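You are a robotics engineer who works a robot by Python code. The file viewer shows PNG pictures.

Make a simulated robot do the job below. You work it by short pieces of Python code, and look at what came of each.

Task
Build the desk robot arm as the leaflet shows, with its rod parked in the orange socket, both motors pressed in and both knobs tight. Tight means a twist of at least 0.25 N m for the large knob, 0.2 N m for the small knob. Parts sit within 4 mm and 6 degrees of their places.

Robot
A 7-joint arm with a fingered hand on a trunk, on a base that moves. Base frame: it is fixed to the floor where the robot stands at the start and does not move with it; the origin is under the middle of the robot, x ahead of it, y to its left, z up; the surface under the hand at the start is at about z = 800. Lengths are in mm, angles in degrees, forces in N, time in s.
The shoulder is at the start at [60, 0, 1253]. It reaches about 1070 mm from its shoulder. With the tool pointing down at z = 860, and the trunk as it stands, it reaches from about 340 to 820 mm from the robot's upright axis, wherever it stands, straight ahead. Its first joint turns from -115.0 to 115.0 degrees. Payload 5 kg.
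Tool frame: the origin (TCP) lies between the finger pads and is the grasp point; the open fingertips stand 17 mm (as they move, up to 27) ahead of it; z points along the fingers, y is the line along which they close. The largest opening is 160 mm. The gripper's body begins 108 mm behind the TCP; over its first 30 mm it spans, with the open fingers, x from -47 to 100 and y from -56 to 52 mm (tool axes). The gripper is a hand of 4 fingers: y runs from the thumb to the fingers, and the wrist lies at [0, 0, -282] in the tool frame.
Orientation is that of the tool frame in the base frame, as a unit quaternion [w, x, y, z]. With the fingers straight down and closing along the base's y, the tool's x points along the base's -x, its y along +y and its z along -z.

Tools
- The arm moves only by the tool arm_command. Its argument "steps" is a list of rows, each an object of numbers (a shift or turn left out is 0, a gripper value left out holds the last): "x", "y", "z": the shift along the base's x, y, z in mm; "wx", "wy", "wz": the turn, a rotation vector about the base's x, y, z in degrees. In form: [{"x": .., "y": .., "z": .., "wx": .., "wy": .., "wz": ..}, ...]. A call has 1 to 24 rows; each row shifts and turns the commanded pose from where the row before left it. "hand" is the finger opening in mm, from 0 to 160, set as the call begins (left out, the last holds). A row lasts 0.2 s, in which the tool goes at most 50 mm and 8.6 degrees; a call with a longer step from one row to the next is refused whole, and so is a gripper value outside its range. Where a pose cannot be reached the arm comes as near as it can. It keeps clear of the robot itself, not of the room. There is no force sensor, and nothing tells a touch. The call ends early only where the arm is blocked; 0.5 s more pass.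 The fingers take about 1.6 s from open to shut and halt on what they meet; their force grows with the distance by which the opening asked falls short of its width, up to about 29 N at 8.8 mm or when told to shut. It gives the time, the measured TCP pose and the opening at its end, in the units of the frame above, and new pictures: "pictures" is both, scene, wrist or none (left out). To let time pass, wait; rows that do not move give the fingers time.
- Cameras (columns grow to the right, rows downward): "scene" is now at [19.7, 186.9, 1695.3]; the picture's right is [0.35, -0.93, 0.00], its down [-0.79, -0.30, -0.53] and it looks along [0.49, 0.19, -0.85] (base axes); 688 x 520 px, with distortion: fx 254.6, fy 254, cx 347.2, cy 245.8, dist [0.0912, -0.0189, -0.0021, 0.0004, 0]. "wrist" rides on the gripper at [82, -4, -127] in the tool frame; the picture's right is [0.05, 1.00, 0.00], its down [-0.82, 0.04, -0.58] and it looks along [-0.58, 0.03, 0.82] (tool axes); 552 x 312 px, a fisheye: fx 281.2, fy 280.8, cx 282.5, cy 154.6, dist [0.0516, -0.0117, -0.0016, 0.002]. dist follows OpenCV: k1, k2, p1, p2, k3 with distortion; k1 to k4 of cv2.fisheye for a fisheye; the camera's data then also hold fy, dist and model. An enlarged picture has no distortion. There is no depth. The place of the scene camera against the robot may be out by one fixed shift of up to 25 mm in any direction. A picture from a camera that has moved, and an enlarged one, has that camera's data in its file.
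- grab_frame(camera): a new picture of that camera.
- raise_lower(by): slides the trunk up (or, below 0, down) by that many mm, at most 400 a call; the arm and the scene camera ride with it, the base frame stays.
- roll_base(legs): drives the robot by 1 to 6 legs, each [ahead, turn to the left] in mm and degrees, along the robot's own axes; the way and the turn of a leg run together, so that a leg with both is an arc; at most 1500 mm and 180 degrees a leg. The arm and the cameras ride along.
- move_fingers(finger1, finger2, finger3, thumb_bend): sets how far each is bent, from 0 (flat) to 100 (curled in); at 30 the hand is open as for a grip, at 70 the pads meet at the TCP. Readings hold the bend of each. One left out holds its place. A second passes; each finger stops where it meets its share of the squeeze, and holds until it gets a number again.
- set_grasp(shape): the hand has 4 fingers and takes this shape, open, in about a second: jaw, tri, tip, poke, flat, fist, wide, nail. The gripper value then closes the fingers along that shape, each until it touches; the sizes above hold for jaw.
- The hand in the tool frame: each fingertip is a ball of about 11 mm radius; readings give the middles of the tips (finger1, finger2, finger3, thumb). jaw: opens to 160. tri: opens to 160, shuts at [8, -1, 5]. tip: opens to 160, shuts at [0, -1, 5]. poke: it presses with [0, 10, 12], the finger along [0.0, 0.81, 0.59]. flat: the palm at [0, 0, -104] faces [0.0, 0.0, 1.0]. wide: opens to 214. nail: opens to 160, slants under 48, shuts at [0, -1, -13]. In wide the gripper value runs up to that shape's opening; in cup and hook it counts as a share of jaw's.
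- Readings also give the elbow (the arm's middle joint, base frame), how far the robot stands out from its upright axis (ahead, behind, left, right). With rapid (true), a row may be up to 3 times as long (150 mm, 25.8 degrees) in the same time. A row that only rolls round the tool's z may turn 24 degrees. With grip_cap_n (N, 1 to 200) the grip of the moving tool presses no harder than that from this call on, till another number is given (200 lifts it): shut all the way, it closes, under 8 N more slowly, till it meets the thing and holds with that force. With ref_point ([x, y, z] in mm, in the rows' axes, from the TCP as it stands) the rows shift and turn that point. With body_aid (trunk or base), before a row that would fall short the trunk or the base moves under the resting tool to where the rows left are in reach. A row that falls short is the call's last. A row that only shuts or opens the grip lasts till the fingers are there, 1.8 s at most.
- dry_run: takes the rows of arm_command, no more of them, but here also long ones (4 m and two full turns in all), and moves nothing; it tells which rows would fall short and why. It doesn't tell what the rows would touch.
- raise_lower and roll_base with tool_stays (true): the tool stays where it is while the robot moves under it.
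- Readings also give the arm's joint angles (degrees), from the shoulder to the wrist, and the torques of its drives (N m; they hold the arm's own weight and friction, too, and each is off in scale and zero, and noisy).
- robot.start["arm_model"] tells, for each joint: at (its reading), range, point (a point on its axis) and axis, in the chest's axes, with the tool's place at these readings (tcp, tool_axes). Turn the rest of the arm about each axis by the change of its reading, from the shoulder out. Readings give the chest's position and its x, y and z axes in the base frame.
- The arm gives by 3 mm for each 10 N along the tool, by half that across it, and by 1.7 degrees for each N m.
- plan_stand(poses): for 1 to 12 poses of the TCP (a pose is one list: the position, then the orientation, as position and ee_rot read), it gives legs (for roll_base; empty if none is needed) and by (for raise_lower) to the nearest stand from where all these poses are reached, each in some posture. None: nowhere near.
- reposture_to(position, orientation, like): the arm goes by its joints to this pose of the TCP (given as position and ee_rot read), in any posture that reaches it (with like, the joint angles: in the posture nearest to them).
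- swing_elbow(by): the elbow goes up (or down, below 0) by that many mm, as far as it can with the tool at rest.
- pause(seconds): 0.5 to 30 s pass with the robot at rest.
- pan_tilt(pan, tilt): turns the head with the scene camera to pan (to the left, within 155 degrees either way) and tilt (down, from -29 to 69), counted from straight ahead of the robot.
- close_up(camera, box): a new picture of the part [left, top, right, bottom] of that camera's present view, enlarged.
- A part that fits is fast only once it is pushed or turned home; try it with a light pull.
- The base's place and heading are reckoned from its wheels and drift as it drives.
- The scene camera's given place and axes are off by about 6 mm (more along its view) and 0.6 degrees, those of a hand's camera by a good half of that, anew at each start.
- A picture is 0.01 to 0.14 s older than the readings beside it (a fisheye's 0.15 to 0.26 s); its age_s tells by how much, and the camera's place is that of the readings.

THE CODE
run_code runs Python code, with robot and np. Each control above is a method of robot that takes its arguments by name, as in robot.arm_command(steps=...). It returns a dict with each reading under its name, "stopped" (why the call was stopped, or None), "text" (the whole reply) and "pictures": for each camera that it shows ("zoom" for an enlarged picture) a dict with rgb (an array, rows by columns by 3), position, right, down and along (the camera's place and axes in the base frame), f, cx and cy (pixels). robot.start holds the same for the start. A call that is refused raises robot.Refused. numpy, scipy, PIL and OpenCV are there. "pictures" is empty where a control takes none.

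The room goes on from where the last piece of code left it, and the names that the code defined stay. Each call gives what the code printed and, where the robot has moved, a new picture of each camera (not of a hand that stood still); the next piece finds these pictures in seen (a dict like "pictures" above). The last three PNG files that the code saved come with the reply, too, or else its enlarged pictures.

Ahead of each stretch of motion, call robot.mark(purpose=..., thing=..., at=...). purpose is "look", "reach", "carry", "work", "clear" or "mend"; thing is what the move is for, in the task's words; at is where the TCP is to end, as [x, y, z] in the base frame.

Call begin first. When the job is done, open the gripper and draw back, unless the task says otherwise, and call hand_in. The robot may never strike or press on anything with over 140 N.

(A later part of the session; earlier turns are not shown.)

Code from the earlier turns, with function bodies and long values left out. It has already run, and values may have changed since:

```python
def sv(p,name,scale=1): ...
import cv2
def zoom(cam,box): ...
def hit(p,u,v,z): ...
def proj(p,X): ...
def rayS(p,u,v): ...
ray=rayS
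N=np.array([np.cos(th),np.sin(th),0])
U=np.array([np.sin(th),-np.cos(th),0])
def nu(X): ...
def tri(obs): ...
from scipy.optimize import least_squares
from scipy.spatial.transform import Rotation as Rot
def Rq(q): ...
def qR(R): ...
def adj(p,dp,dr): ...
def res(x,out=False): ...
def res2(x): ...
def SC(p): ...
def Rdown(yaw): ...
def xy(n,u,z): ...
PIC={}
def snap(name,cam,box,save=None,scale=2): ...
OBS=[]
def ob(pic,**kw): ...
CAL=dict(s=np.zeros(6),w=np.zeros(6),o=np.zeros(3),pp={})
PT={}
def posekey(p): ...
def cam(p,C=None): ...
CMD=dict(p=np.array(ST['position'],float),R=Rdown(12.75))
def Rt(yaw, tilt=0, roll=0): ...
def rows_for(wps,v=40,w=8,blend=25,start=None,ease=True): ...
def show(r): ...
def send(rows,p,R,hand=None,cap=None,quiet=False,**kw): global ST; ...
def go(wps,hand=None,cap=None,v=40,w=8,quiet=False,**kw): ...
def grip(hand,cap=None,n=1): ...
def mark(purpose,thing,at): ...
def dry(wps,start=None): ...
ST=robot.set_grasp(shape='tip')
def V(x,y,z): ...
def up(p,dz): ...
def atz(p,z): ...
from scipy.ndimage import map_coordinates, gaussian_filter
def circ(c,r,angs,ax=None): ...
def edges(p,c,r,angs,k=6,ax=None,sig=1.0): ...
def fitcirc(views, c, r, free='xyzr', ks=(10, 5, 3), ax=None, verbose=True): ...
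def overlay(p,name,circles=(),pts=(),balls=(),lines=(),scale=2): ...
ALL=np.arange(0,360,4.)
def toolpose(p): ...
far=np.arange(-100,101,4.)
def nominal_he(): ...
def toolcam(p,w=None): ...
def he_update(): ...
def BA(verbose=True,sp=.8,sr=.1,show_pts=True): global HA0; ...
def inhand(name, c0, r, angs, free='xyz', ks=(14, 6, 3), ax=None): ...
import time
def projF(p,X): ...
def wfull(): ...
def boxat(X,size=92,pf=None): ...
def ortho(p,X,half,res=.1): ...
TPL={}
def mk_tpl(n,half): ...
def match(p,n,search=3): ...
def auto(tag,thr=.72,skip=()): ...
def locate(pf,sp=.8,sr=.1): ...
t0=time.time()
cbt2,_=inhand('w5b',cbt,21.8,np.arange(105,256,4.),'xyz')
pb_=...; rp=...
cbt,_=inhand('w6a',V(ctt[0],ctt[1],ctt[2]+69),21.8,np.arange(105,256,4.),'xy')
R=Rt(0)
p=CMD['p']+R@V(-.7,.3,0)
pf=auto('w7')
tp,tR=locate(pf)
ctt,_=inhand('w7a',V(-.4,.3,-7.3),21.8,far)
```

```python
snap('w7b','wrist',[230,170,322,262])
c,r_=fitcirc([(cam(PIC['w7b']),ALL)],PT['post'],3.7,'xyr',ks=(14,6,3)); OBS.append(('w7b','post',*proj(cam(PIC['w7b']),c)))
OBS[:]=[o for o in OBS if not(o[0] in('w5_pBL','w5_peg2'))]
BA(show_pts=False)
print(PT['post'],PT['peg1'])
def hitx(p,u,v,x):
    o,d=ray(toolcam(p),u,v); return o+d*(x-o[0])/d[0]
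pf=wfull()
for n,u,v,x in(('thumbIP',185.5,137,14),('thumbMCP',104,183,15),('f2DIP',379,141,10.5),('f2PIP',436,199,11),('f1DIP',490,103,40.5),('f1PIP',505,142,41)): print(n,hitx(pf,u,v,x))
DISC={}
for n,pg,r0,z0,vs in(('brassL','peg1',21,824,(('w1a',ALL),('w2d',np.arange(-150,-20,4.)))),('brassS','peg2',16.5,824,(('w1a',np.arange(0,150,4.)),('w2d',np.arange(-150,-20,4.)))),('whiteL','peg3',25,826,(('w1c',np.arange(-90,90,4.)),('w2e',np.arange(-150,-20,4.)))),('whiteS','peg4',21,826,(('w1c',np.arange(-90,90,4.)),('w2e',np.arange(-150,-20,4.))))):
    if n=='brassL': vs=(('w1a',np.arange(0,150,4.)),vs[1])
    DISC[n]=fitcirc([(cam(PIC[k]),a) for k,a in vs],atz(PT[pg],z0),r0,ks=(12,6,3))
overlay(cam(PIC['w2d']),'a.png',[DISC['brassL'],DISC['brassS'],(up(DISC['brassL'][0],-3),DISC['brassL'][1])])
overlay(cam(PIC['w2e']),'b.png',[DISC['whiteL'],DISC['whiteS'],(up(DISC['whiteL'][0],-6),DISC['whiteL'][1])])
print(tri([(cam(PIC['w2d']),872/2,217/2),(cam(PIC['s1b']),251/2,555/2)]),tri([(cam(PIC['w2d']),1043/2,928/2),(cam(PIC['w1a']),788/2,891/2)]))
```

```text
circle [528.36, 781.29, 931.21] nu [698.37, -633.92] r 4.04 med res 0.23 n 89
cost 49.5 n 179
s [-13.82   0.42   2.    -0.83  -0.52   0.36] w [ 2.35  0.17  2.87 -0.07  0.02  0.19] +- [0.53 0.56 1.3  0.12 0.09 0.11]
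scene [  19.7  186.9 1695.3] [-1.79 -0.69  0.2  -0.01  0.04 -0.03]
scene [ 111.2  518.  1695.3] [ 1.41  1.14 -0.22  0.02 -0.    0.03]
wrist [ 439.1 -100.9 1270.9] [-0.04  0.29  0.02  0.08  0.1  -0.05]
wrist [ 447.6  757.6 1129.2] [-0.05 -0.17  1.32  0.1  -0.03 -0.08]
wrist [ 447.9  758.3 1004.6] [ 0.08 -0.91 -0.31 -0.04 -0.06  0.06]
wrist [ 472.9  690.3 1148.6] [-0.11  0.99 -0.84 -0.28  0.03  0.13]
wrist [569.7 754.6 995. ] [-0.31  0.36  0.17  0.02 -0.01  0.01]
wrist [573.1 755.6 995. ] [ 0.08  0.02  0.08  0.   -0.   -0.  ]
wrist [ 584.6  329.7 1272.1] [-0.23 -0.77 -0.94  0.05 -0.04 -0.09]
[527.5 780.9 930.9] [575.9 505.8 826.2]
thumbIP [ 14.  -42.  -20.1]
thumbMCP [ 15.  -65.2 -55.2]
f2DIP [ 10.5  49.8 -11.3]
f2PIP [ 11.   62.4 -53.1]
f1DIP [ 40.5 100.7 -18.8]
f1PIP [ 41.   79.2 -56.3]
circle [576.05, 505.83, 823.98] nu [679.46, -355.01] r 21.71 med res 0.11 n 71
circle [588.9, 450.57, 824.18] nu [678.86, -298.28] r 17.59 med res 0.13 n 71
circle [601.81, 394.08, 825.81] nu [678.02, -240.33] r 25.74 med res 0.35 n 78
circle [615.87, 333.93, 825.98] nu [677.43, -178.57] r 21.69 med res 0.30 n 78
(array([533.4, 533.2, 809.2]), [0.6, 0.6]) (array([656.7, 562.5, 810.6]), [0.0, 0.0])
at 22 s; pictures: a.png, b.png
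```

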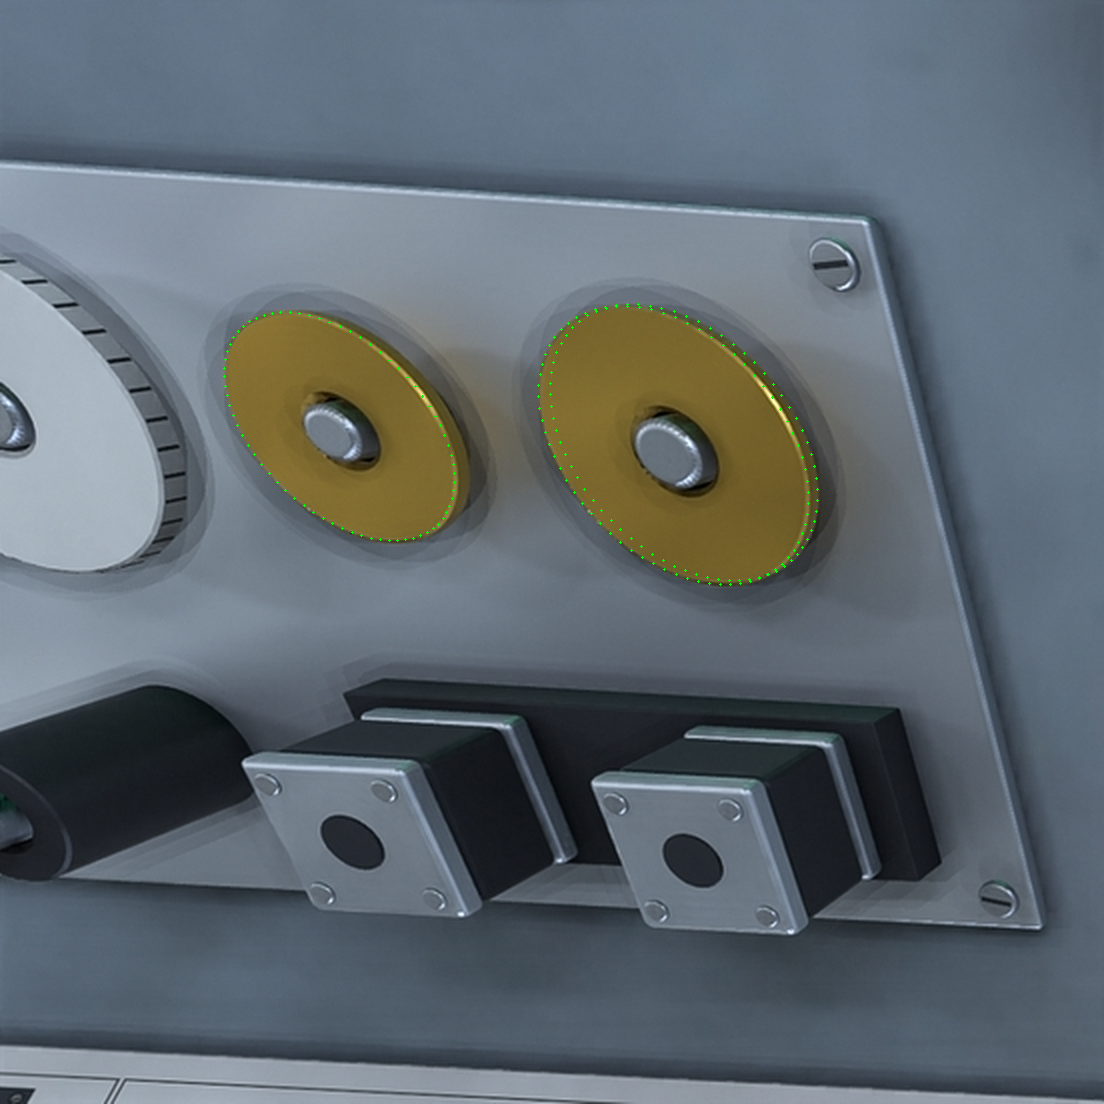

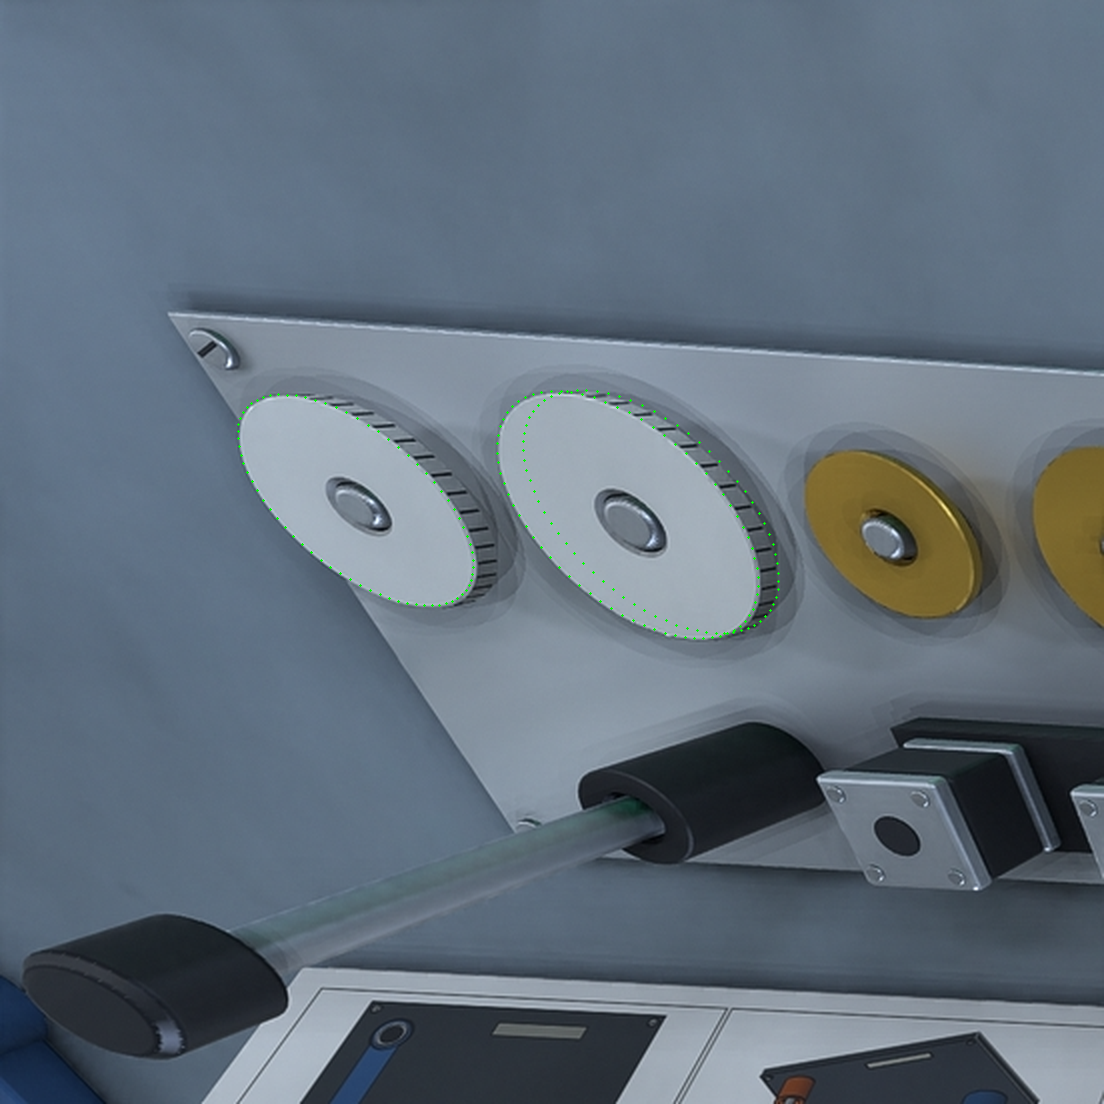

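```python
def seg(a,b,ra,rb,n=5): return [(*(np.array(a)+(np.array(b)-np.array(a))*t),ra+(rb-ra)*t) for t in np.linspace(0,1,n)]
def hand_sph(o,shape='tip'):
    S={}
    ty=-(o/2+13); S['thumb']=seg((0,ty,4),(0,ty-11+max(0,o-40)*.06,-20),13,14)+seg((0,ty-11,-20),(0,-65-(o-36)*.25,-55),14,15)+seg((0,-65-(o-36)*.25,-55),(0,-40,-105),15,16)
    def fing(x,fy): return seg((x,fy,6),(x,fy+21-max(0,o-40)*.12,-12),11,11.5)+seg((x,fy+21-max(0,o-40)*.12,-12),(x,62+(o-36)*.25,-53),11.5,12)+seg((x,62+(o-36)*.25,-53),(x,40,-104),12,13)
    S['f2']=fing(0,o/2+11)
    for nm,x in(('f1',30),('f3',-30)):
        if shape=='jaw' or(shape=='tri' and nm=='f1'): S[nm]=fing(x,o/2+11)
        else: S[nm]=seg((x,106,0),(x,124,-14),11,11,3)+seg((x,106,0),(x,100,-19),11,11,3)+seg((x,100,-19),(x,79,-56),11.5,12)+seg((x,112,-28),(x,86,-62),11.5,12)+seg((x,79,-56),(x,40,-104),12,13)
    S['body']=[(x,y,z,16) for x in np.linspace(-34,34,5) for y in np.linspace(-41,41,6) for z in(-120,-150,-180)]
    S['cam']=[(x,y,-126,16) for x in(55,70,85) for y in(-6,0)]
    return {k:np.array(v,float) for k,v in S.items()}
OB={}
def cyl(n,u,r,z0,z1): return ('c',n,u,r,z0,z1)
def box(n0,n1,u0,u1,z0,z1): return ('b',n0,n1,u0,u1,z0,z1)
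def sdf(o,P):
    if o[0]=='c': d=np.stack([np.hypot(P[:,0]-o[1],P[:,1]-o[2])-o[3],np.maximum(o[4]-P[:,2],P[:,2]-o[5])],1)
    elif o[0]=='b': d=np.stack([np.maximum(o[1]-P[:,0],P[:,0]-o[2]),np.maximum(o[3]-P[:,1],P[:,1]-o[4]),np.maximum(o[5]-P[:,2],P[:,2]-o[6])],1)
    else:
        a=np.radians(30); s=(P[:,0]-815)*np.sin(a)+(P[:,2]-806)*np.cos(a); t=-(P[:,0]-815)*np.cos(a)+(P[:,2]-806)*np.sin(a)
        d=np.stack([np.maximum(-s,s-300),np.maximum(t,-t-150),np.maximum(-478-P[:,1],P[:,1]+48)],1)
    return np.linalg.norm(np.maximum(d,0),axis=1)+np.minimum(d.max(1),0)
OB.update(table=box(495,1035,-715,560,770,806.5),plate=box(552,737,-673,-442,806,816),tray=box(643,769,-391,-145,806,811),post=cyl(697.5,-633.6,6,816,931),column=cyl(697.5,-633.6,22,816,885.5),
 cradle=box(672,719,-515,-502,816,900),sock=cyl(580.7,-475,16,816,844),block=box(721,760,-375,-273,811,821),m1=box(726,756,-369,-339,821,857),m2=box(725,755,-309,-279,821,857),
 holder=cyl(739,-228,12.5,811,855),rod=cyl(739,-228,5,855,936),rodhead=cyl(739,-227.5,10.5,935,956),leaflet=('l',),brassL=cyl(679.4,-355,22,821,824.2),brassS=cyl(678.9,-298.3,18,821,824.2),whiteL=cyl(678,-240.3,26,821,826),whiteS=cyl(677.4,-178.6,22,821,826),
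 red=cyl(911.6,-660.6,19,806,828),yk=cyl(716.7,37.5,15,806,828),rack=box(570,720,95,230,806,890),link=box(515,580,-160,42,806,834),pin=cyl(538,-140.4,5,830,877),fore=box(806,960,47,92,806,842),wall=box(1060,1100,-1000,1000,0,2000))
def clear(p,R,o,shape='tip',skip=(),lim=12):
    out={}
    for k,S in hand_sph(o,shape).items():
        W=p+S[:,:3]@R.T; P=np.stack([W@N,W@U,W[:,2]],1)
        for n,ob_ in OB.items():
            if n in skip: continue
            d=(sdf(ob_,P)-S[:,3]).min()
            if d<lim: out[(k,n)]=round(float(d),1)
    return out
def check(wps,o,shape='tip',skip=(),lim=10,start=None):
    rows,_,_=rows_for([w[:2] for w in wps],6,2,start=start); p,R=start or(CMD['p'],CMD['R']); p=np.array(p); worst={}
    for r_ in rows:
        p=p+V(r_['x'],r_['y'],r_['z']); R=Rot.from_rotvec(np.radians([r_['wx'],r_['wy'],r_['wz']])).as_matrix()@R
        for k,d in clear(p,R,o,shape,skip,lim).items():
            if d<worst.get(k,(99,))[0]: worst[k]=(d,nu(p).round().tolist())
    print('clearance',worst)
c=DISC['brassL'][0]
for y in(-30,-35,-40,-45,-50,-55): print(y,clear(atz(c,828.5),Rt(y),52,skip=('tray','table','brassL')))
p=CMD['p']; R1=Rt(-42)
W=[(atz(p,905),Rt(0),20),(atz(p,968),Rt(0),35),(xy(690,-480,962),Rt(-25)),(atz(c,905)-U*20,R1),(atz(c,860),R1,25)]
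check(W,54)
```

```text
-30 {('thumb', 'brassS'): -1.3, ('f1', 'plate'): 1.5}
-35 {('thumb', 'brassS'): 2.0, ('f2', 'block'): 11.8, ('f1', 'plate'): 1.5}
-40 {('thumb', 'brassS'): 5.3, ('f2', 'block'): 8.7, ('f1', 'plate'): 1.5}
-45 {('thumb', 'brassS'): 8.7, ('f2', 'block'): 5.3, ('f2', 'm1'): 11.9, ('f1', 'plate'): 1.5}
-50 {('f2', 'block'): 2.0, ('f2', 'm1'): 8.1, ('f1', 'plate'): 2.2}
-55 {('f2', 'block'): -0.9, ('f2', 'm1'): 4.0, ('f1', 'plate'): 6.5, ('f3', 'm1'): 9.2}
clearance {('thumb', 'column'): (5.3, [697.0, -633.0, 883.0]), ('f2', 'column'): (4.7, [697.0, -633.0, 883.0]), ('f1', 'cradle'): (6.7, [681.0, -395.0, 916.0])}
at 22 s; pictures: none, as the robot has not moved
```

```python
p=CMD['p']; R1=Rt(-42); c=DISC['brassL'][0]
mark('clear','blue column',atz(p,968))
r=grip(56)
W=[(atz(p,900),Rt(0),20),(atz(p,968),Rt(0),35),(xy(690,-470,968),Rt(-25)),(atz(c,925)-U*25,R1),(atz(c,890),R1,30),(atz(c,852),R1,20)]
check(W,54)
mark('reach','large brass washer',atz(c,828.5))
r=go(W,hand=53)
pf=auto('w8'); tp,tR=locate(pf)
snap('w8a','wrist',boxat(c,120,pf),'a.png')
```

```text
t 23.9 stop None pos [528.1, 782.3, 875.8] nu [ 698.35 -634.97] err [ 0.79  1.88 -1.2 ] rot err [-0.01  0.11 -0.15] open 56.0
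  tips [[29.6, 120.4, -10.5], [0.3, 37.4, 5.9], [-29.6, 120.6, -11.5], [0.8, -40.1, 4.0]] 
  q [-49.0, 49.9, -12.0, 100.3, 8.3, 36.8, -74.2] tq [0.0, -25.4, -1.09, -6.19, 0.1, -0.11, -0.04] chest z 1253.0
clearance {('thumb', 'column'): (5.3, [697.0, -633.0, 883.0]), ('f2', 'column'): (4.7, [697.0, -633.0, 883.0])}
t 27.2 stop None pos [576.6, 506.2, 850.9] nu [ 680.08 -355.24] err [ 0.55  0.37 -1.1 ] rot err [-0.03 -0.11 -0.08] open 52.8
  tips [[29.6, 125.4, -15.2], [-0.1, 36.6, 5.6], [-30.6, 125.4, -15.0], [-0.3, -38.6, 4.4]] 
  q [-21.3, 44.0, -12.1, 124.4, 31.0, 17.1, -75.1] tq [-0.06, -20.79, -0.68, -3.48, 0.16, -0.16, 0.01] chest z 1253.3
w8 [('pBR', 0.83), ('tFL', 0.81), ('m1', 0.97)]
locate [1.45, -1.95, 0.8, -0.14, -0.03, -0.14] rms 1.53 tool [576.9 505.  852.1] tool-cmd [ 0.9 -0.8  0.1] rot [0.01, -0.15, -0.01]
at 27 s; pictures: scene, wrist, a.png
```

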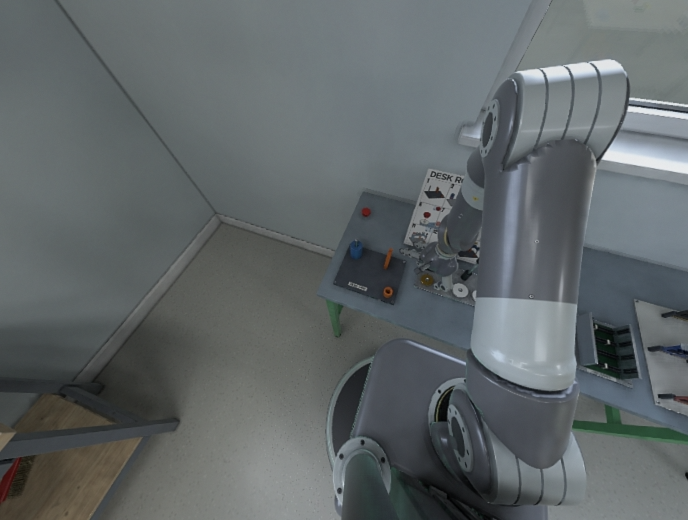

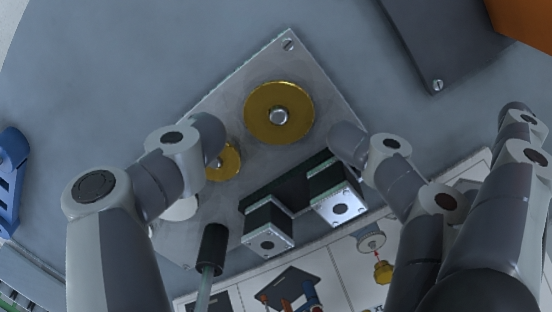

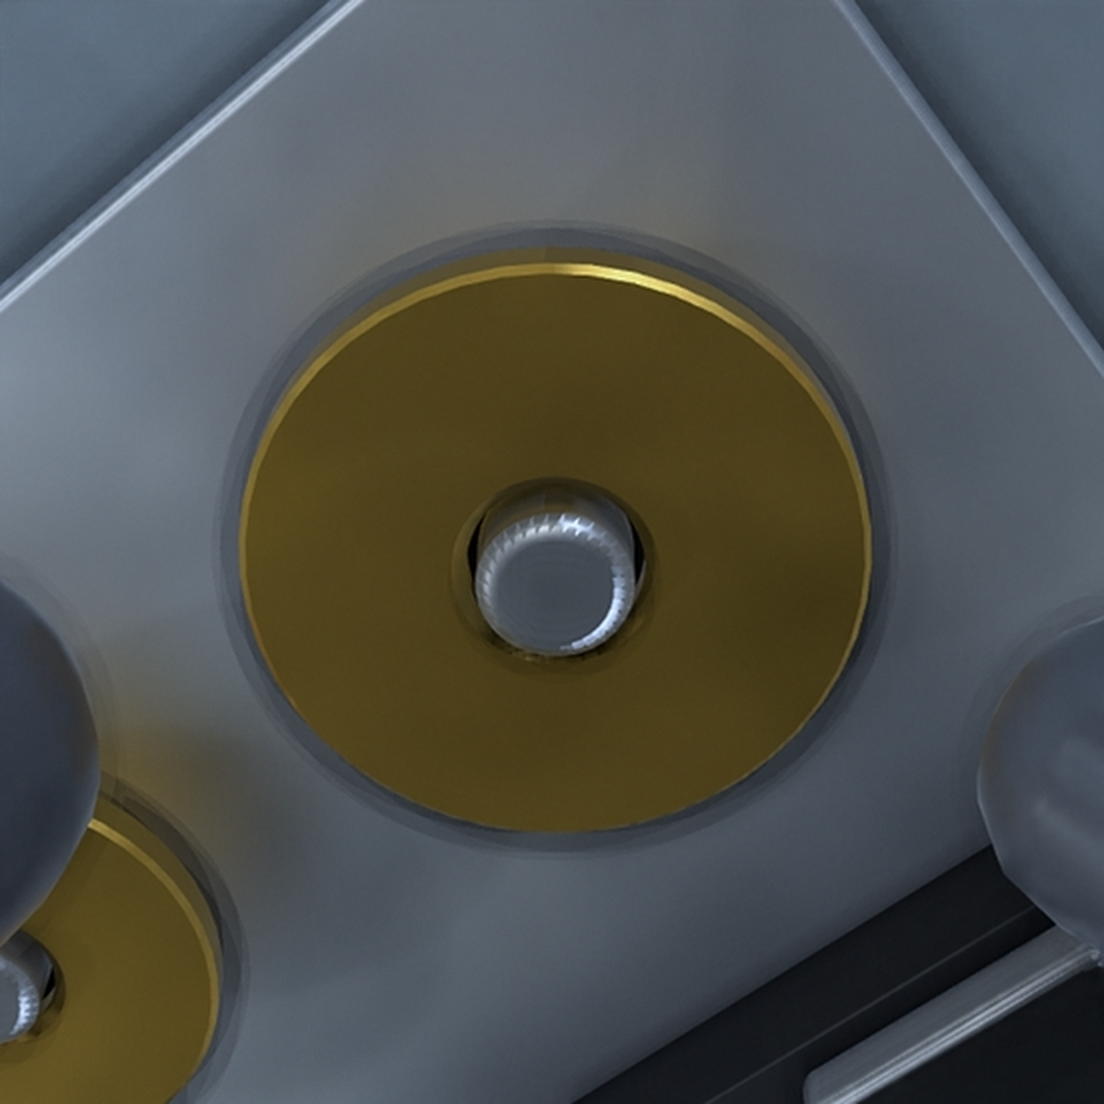

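```python
p=snap('w8b','wrist',[215,165,375,285],'b.png'); 
q=snap('w8c','wrist',boxat(PT['m2'],70,pf)); c2,r2=fitcirc([(cam(q),ALL)],PT['m2'],5,'xyr',ks=(12,6,3)); OBS.append(('w8c','m2',*proj(cam(q),c2)))
BA(show_pts=False)
tp,tR=toolpose(pf); print(tp,tp-CMD['p'])
c,r_=fitcirc([(cam(PIC['w8a']),np.arange(-42-85,-42+86,4.))],DISC['brassL'][0],21.7,'xyz'); print('in tool',tR.T@(c-tp))
DISC['brassL']=fitcirc([(cam(PIC['w8a']),np.arange(-42-85,-42+86,4.)),(cam(PIC['w1a']),np.arange(0,150,4.)),(cam(PIC['w2d']),np.arange(-150,-20,4.))],DISC['brassL'][0],21.7); print('in tool',tR.T@(DISC['brassL'][0]-tp))
overlay(cam(PIC['w8a']),'a.png',[DISC['brassL'],(up(DISC['brassL'][0],-2.6),21.7)],[PT['peg1']])
for n in('peg1','m1','m2','tFL','pBR','post'): print(n,PT[n],nu(PT[n]))
```

```text
circle [649.6, 461.43, 856.38] nu [740.4, -294.45] r 5.13 med res 0.81 n 90
cost 56.6 n 187
s [-14.    -0.5    2.83  -0.86  -0.51   0.44] w [ 2.47  0.43  3.58 -0.05 -0.02  0.28] +- [0.49 0.54 1.22 0.11 0.09 0.11]
scene [  19.7  186.9 1695.3] [-1.65 -0.74  0.22 -0.01  0.04 -0.04]
scene [ 111.2  518.  1695.3] [ 1.29  1.18 -0.24  0.02  0.    0.04]
wrist [ 439.1 -100.9 1270.9] [-0.06  0.13 -0.15  0.09  0.12 -0.04]
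wrist [ 447.6  757.6 1129.2] [-0.06  0.03  1.22  0.11 -0.03 -0.06]
wrist [ 447.9  758.3 1004.6] [ 0.05 -0.58 -0.33 -0.04 -0.06  0.06]
wrist [ 472.9  690.3 1148.6] [-0.21  1.3  -0.93 -0.28  0.04  0.14]
wrist [501.  541.8 978.2] [ 0.92 -1.23  0.75 -0.06 -0.02 -0.08]
wrist [569.7 754.6 995. ] [-0.47  0.54  0.12  0.02 -0.01  0.02]
wrist [573.1 755.6 995. ] [-0.07  0.18  0.04  0.    0.    0.01]
wrist [ 584.6  329.7 1272.1] [-0.61 -0.74 -1.26  0.08 -0.01 -0.07]
[576.4 505.7 852. ] [ 0.3 -0.2  0. ]
circle [575.24, 506.8, 824.63] nu [678.9, -356.14] r 21.70 med res 0.09 n 42
in tool [ 1.6  0.4 27.4]
circle [576.07, 506.36, 823.01] nu [679.61, -355.51] r 21.87 med res 0.21 n 113
in tool [ 0.6  0.4 29. ]
peg1 [575.9 506.3 825.6] [ 679.5 -355.5  825.6]
m1 [636.1 520.2 855.6] [ 741.2 -354.7  855.6]
m2 [649.6 461.9 855.7] [ 740.6 -294.9  855.7]
tFL [541.5 528.9 812.3] [ 651.3 -385.6  812.3]
pBR [601.4 609.4 817.3] [ 728.6 -449.6  817.3]
post [527.9 781.4 930.5] [ 697.9 -634.1  930.5]
at 27 s; pictures: b.png, a.png
```

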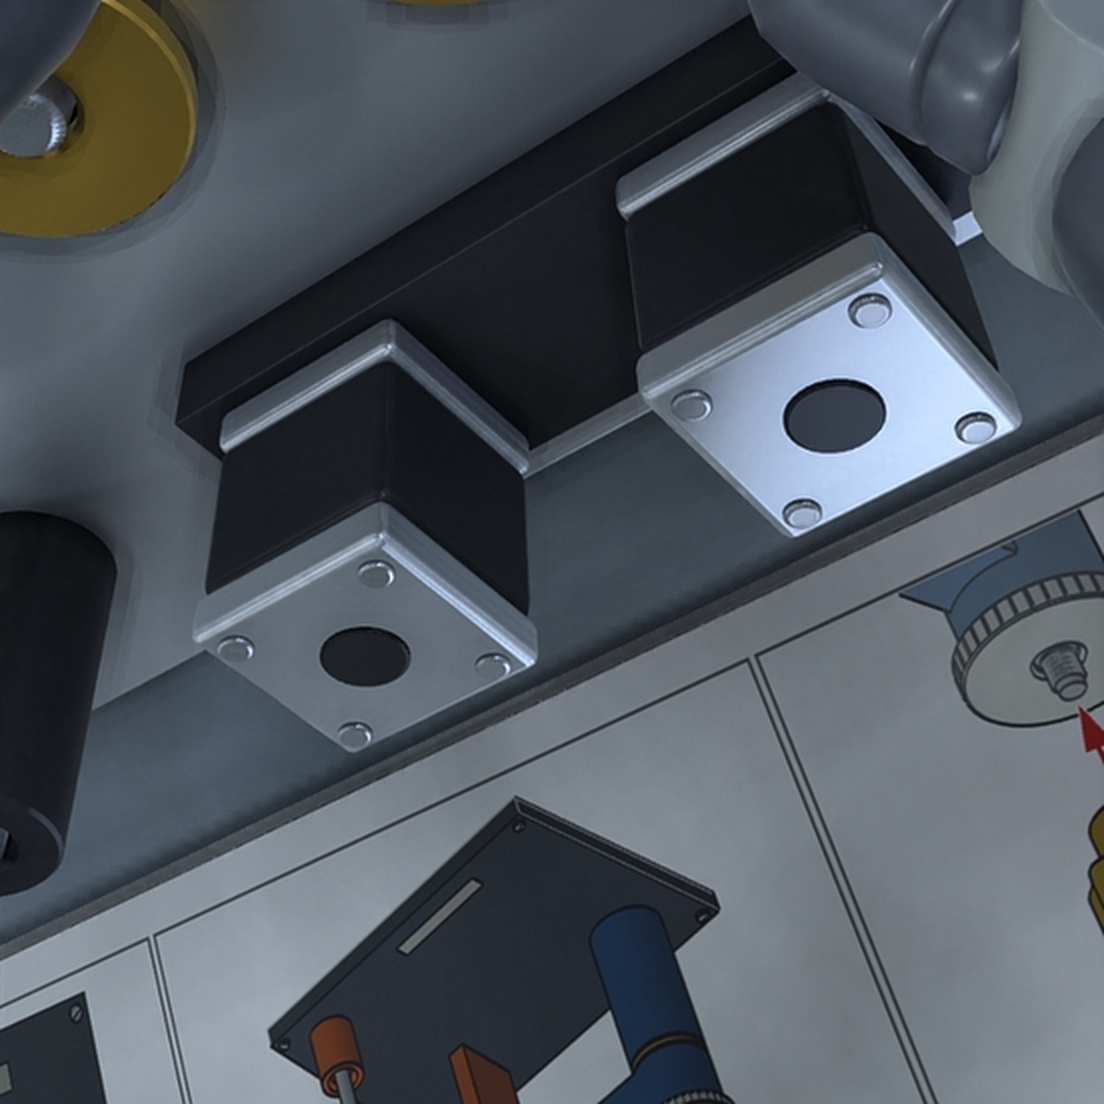

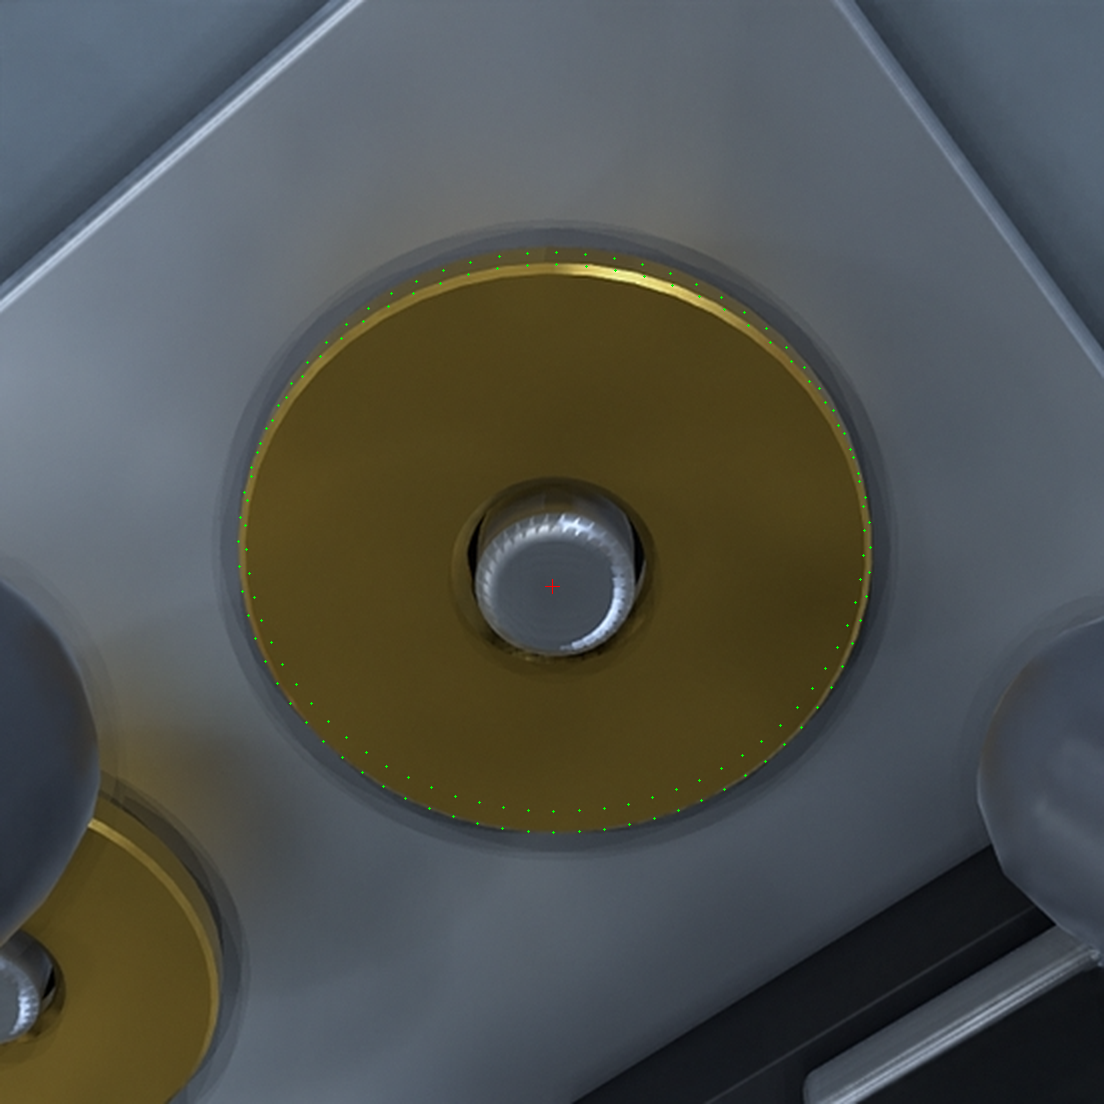

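```python
R1=Rt(-42); p=CMD['p']+R1@V(.6,.4,0)
r=go([(atz(p,836),R1,10),(atz(p,827.8),R1,4)])
snap('w9a','wrist',[200,75,360,215],'a.png')
far1=np.arange(-42-70,-42+71,3.)
print(inhand('w9a',V(0,0,4.8),21.87,far1))
r=grip(32,cap=10)
snap('w9b','wrist',[200,75,360,215],'b.png')
print(inhand('w9b',V(0,0,4.8),21.87,far1))
```

```text
t 28.3 stop None pos [575.3, 508.4, 826.7] nu [ 679.34 -357.68] err [-0.41  1.93 -1.1 ] rot err [ 0.19 -0.17  0.17] open 52.8
  tips [[29.6, 125.4, -15.2], [-0.1, 36.6, 5.6], [-30.6, 125.4, -15.0], [-0.3, -38.6, 4.4]] 
  q [-19.0, 47.4, -9.4, 123.1, 32.5, 13.8, -75.2] tq [0.55, -21.4, -0.41, -3.31, 0.15, -0.17, -0.02] chest z 1253.3
(array([ 0.4, -0.6,  4.6]), np.float64(21.87))
t 29.4 stop None pos [575.1, 508.2, 827.0] nu [ 679.1  -357.54] err [-0.61  1.73 -0.8 ] rot err [ 0.19 -0.17  0.17] open 40.7
  tips [[29.8, 119.3, -9.8], [-0.2, 27.0, 5.4], [-30.1, 120.1, -11.0], [-0.1, -31.9, 2.7]] 
  q [-19.0, 47.3, -9.4, 123.1, 32.5, 13.8, -75.2] tq [-0.47, -21.03, -0.98, -3.46, -0.08, -0.11, 0.04] chest z 1253.3
(array([ 0.4, -1. ,  4.1]), np.float64(21.87))
at 29 s; pictures: scene, wrist, a.png, b.png
```

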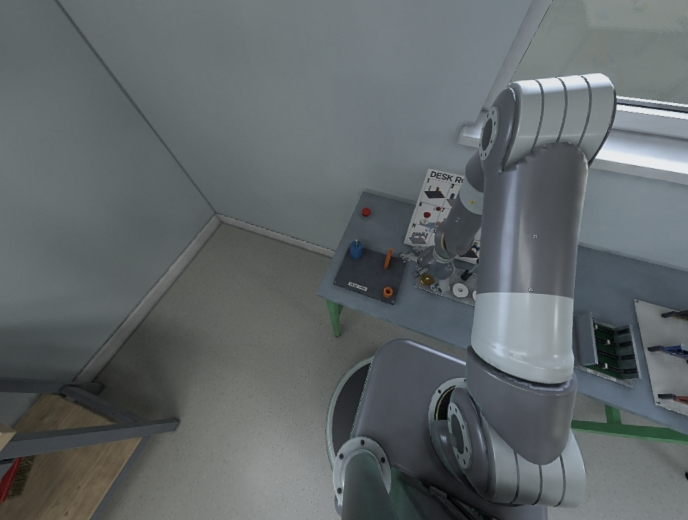

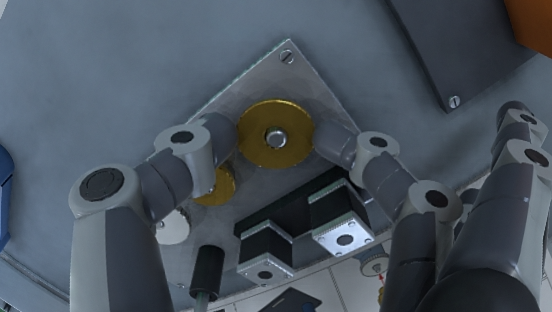

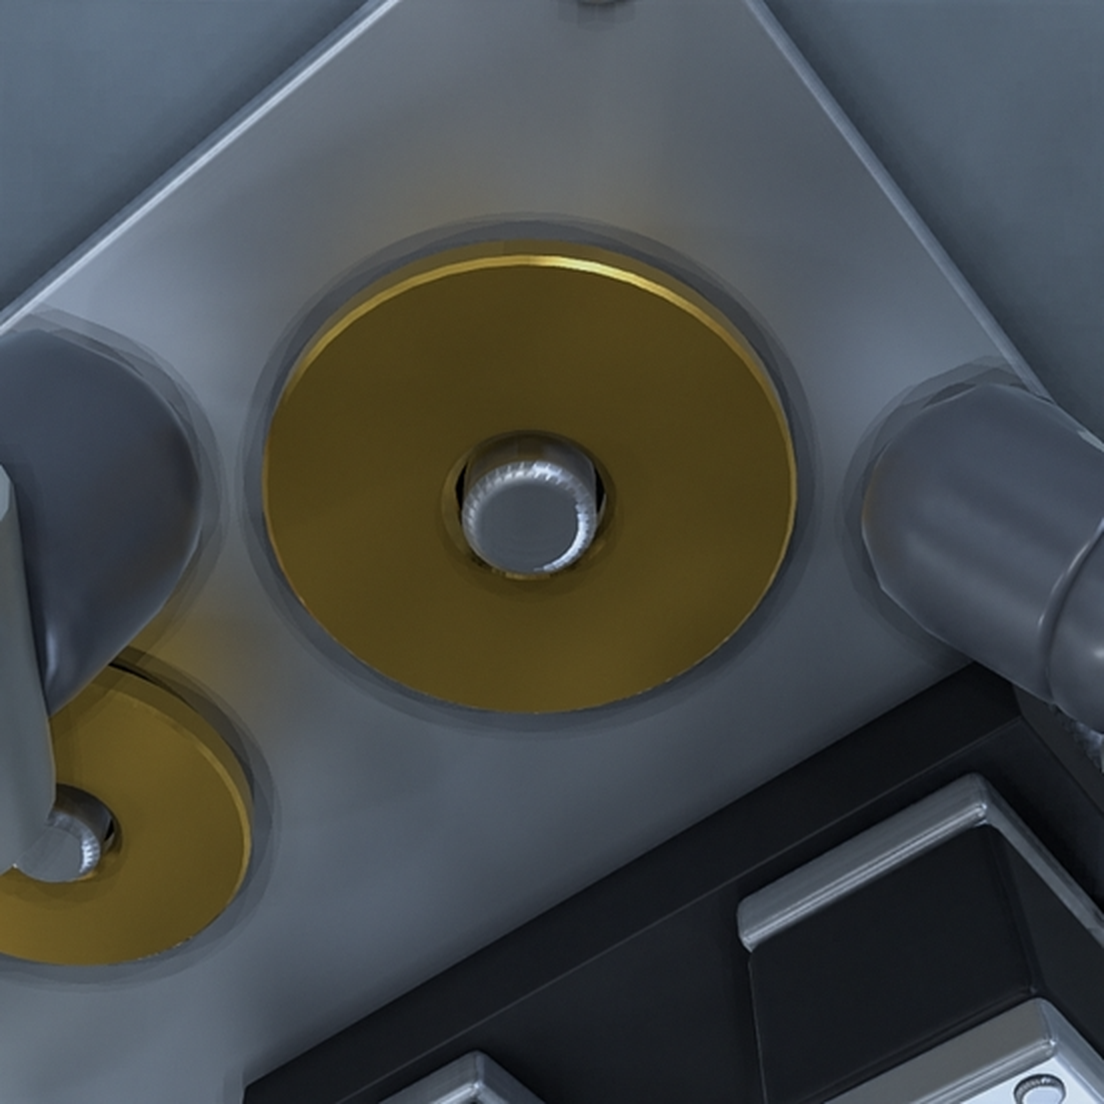

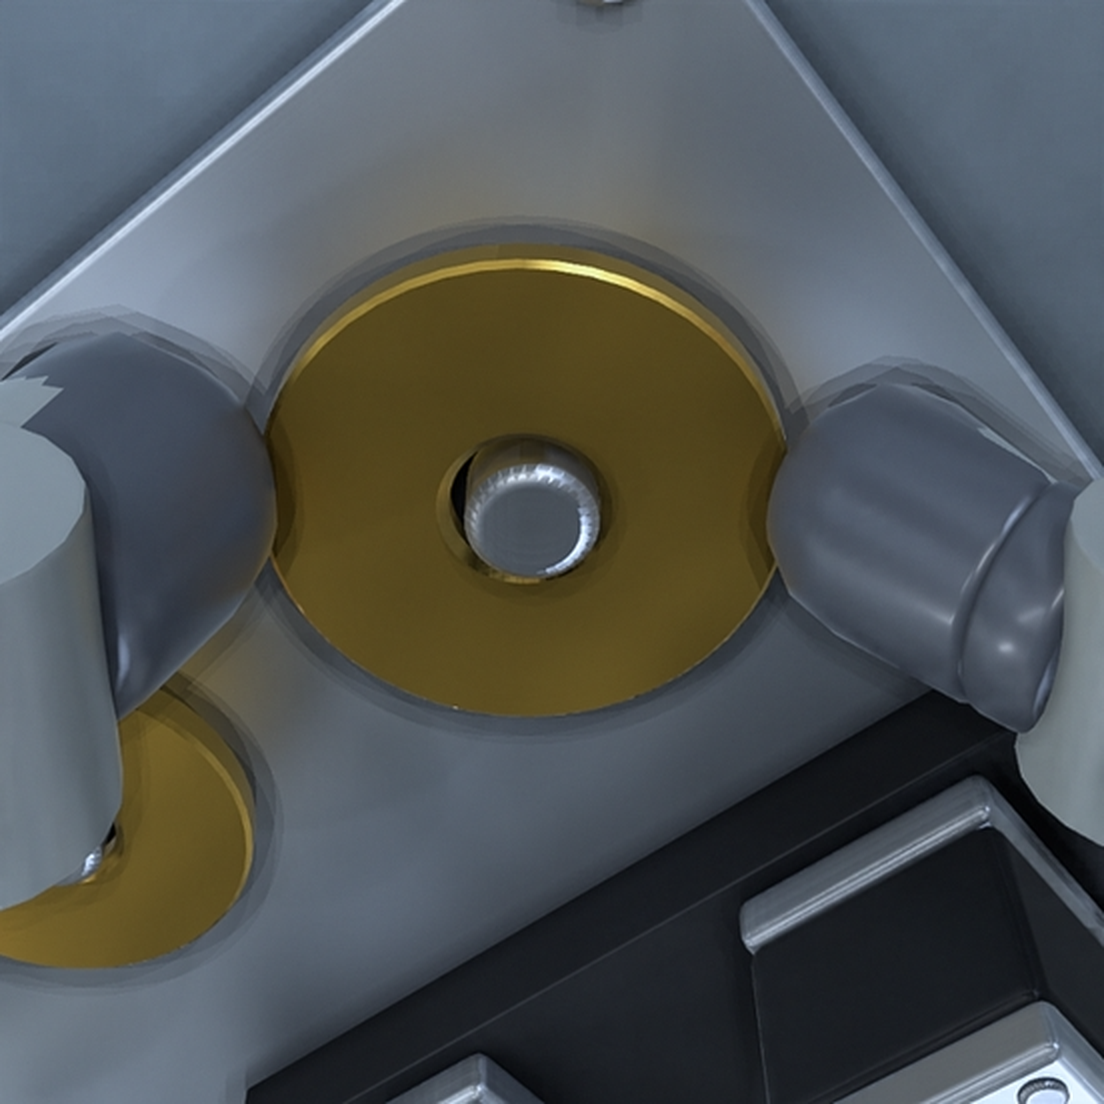

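```python
POST=V(527.9,781.1,930.5); R1=Rt(-42); p=CMD['p']
tgt=atz(POST,930.5+7.5+6)-R1@V(.4,-1.2,0)
W=[(up(p,10),R1,5),(up(p,90),R1,30),(xy(685,-420,965),R1),(atz(tgt,968)+U*30,R1),(atz(tgt,960),R1,20),(tgt,R1,8)]
check(W,40,skip=('brassL','tray','table'))
mark('carry','large brass washer',atz(tgt,894))
r=go(W)
snap('w10a','wrist',[200,60,360,215],'a.png')
ct,_=inhand('w10a',V(0,-1,4.5),21.87,np.arange(-42-65,-42+66,3.)); print(ct)
pf=auto('w10'); tp,tR=locate(pf); print('washer - post',tp+tR@ct-PT['post'])
```

```text
clearance {('thumb', 'brassS'): (9.1, [679.0, -356.0, 834.0]), ('f1', 'plate'): (6.7, [679.0, -356.0, 834.0])}
t 32.9 stop None pos [529.0, 782.4, 941.0] nu [ 699.25 -634.85] err [ 0.18  0.43 -3.  ] rot err [ 0.11 -0.03  0.06] open 31.1
  tips [[29.9, 125.1, -14.5], [0.4, 26.0, 6.5], [-30.8, 124.8, -14.7], [0.7, -29.1, 4.0]] 
  q [-59.3, 44.7, -25.4, 101.8, 16.1, 46.2, -42.8] tq [-0.27, -24.0, -2.74, -6.77, 0.16, -0.21, 0.03] chest z 1252.6
[0.8 0.3 5.9]
w10 [('pBL', 0.86), ('tBL', 0.74)]
locate [-1.53, -2.59, 0.02, -0.06, 0.03, -0.04] rms 0.16 tool [528.4 780.9 942.2] tool-cmd [-0.4 -1.  -1.8] rot [-0.06, -0.08, 0.09]
washer - post [-0.1  0.2  5.7]
at 33 s; pictures: scene, wrist, a.png
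```

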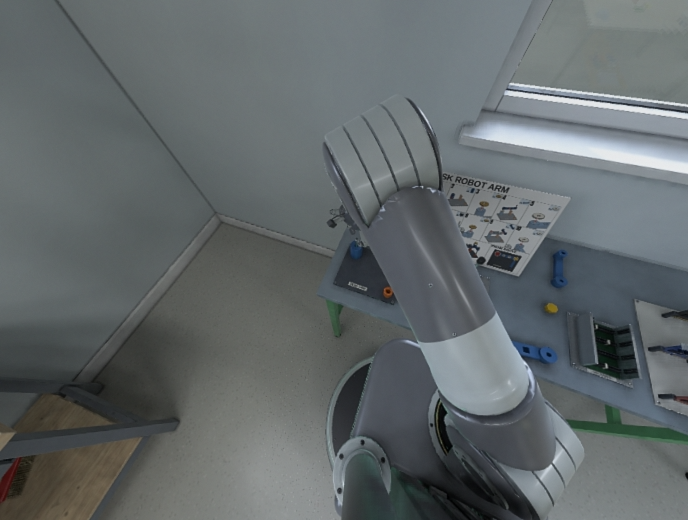

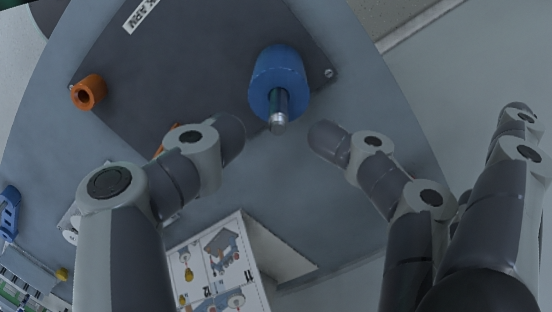

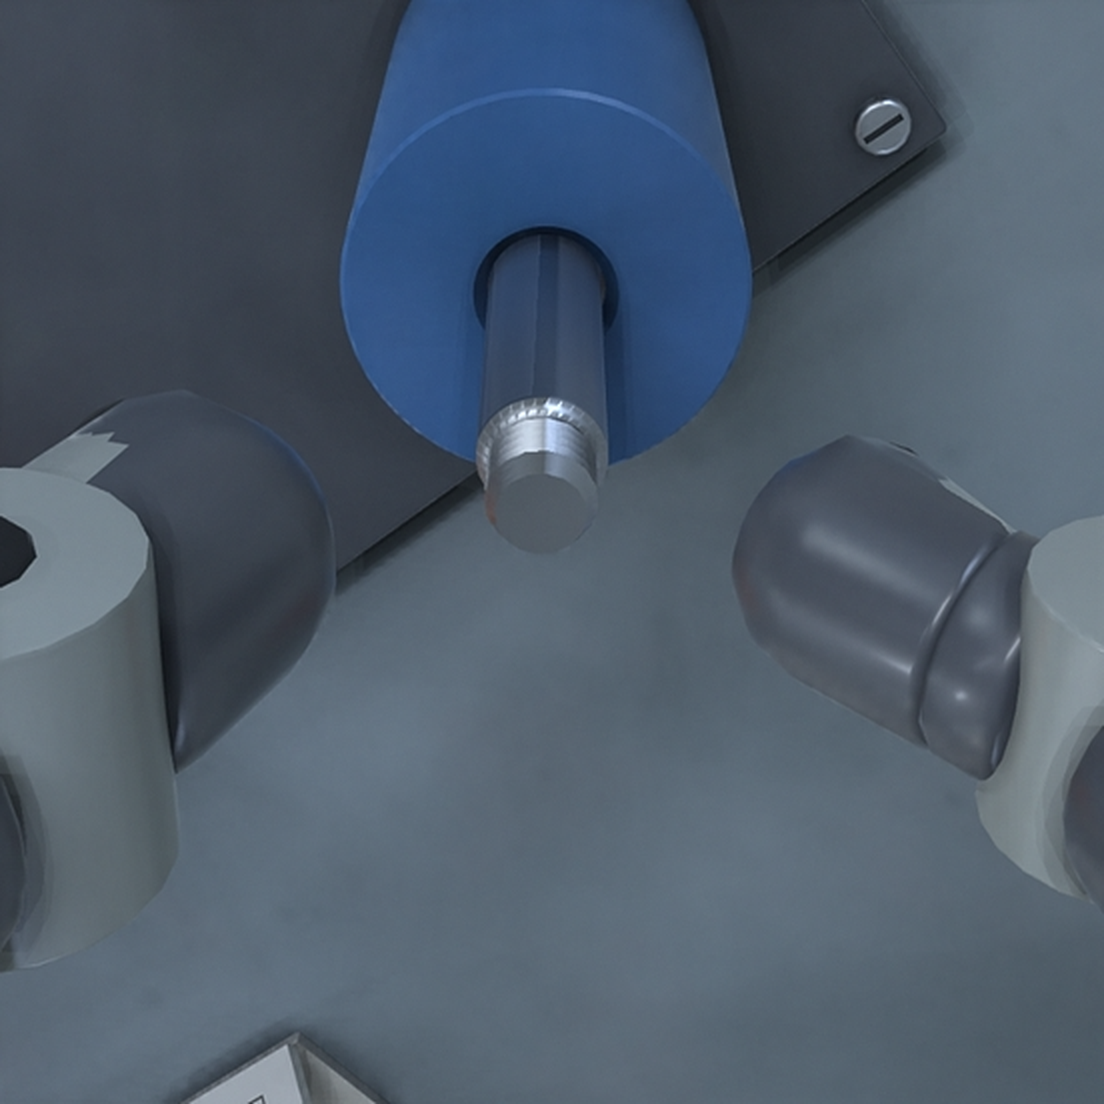

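```python
OBS[:]=[o for o in OBS if o[0]!='w10_tBL']
print(projF(cam(pf),DISC['brassL'][0]))
snap('w10b','wrist',[0,60,250,312],'a.png')
snap('s10a','scene',[310,170,600,390],'b.png')
snap('w10c','wrist',[40,0,400,200],'c.png')
```

```text
[[112.4 196. ]]
at 33 s; pictures: a.png, b.png, c.png
```

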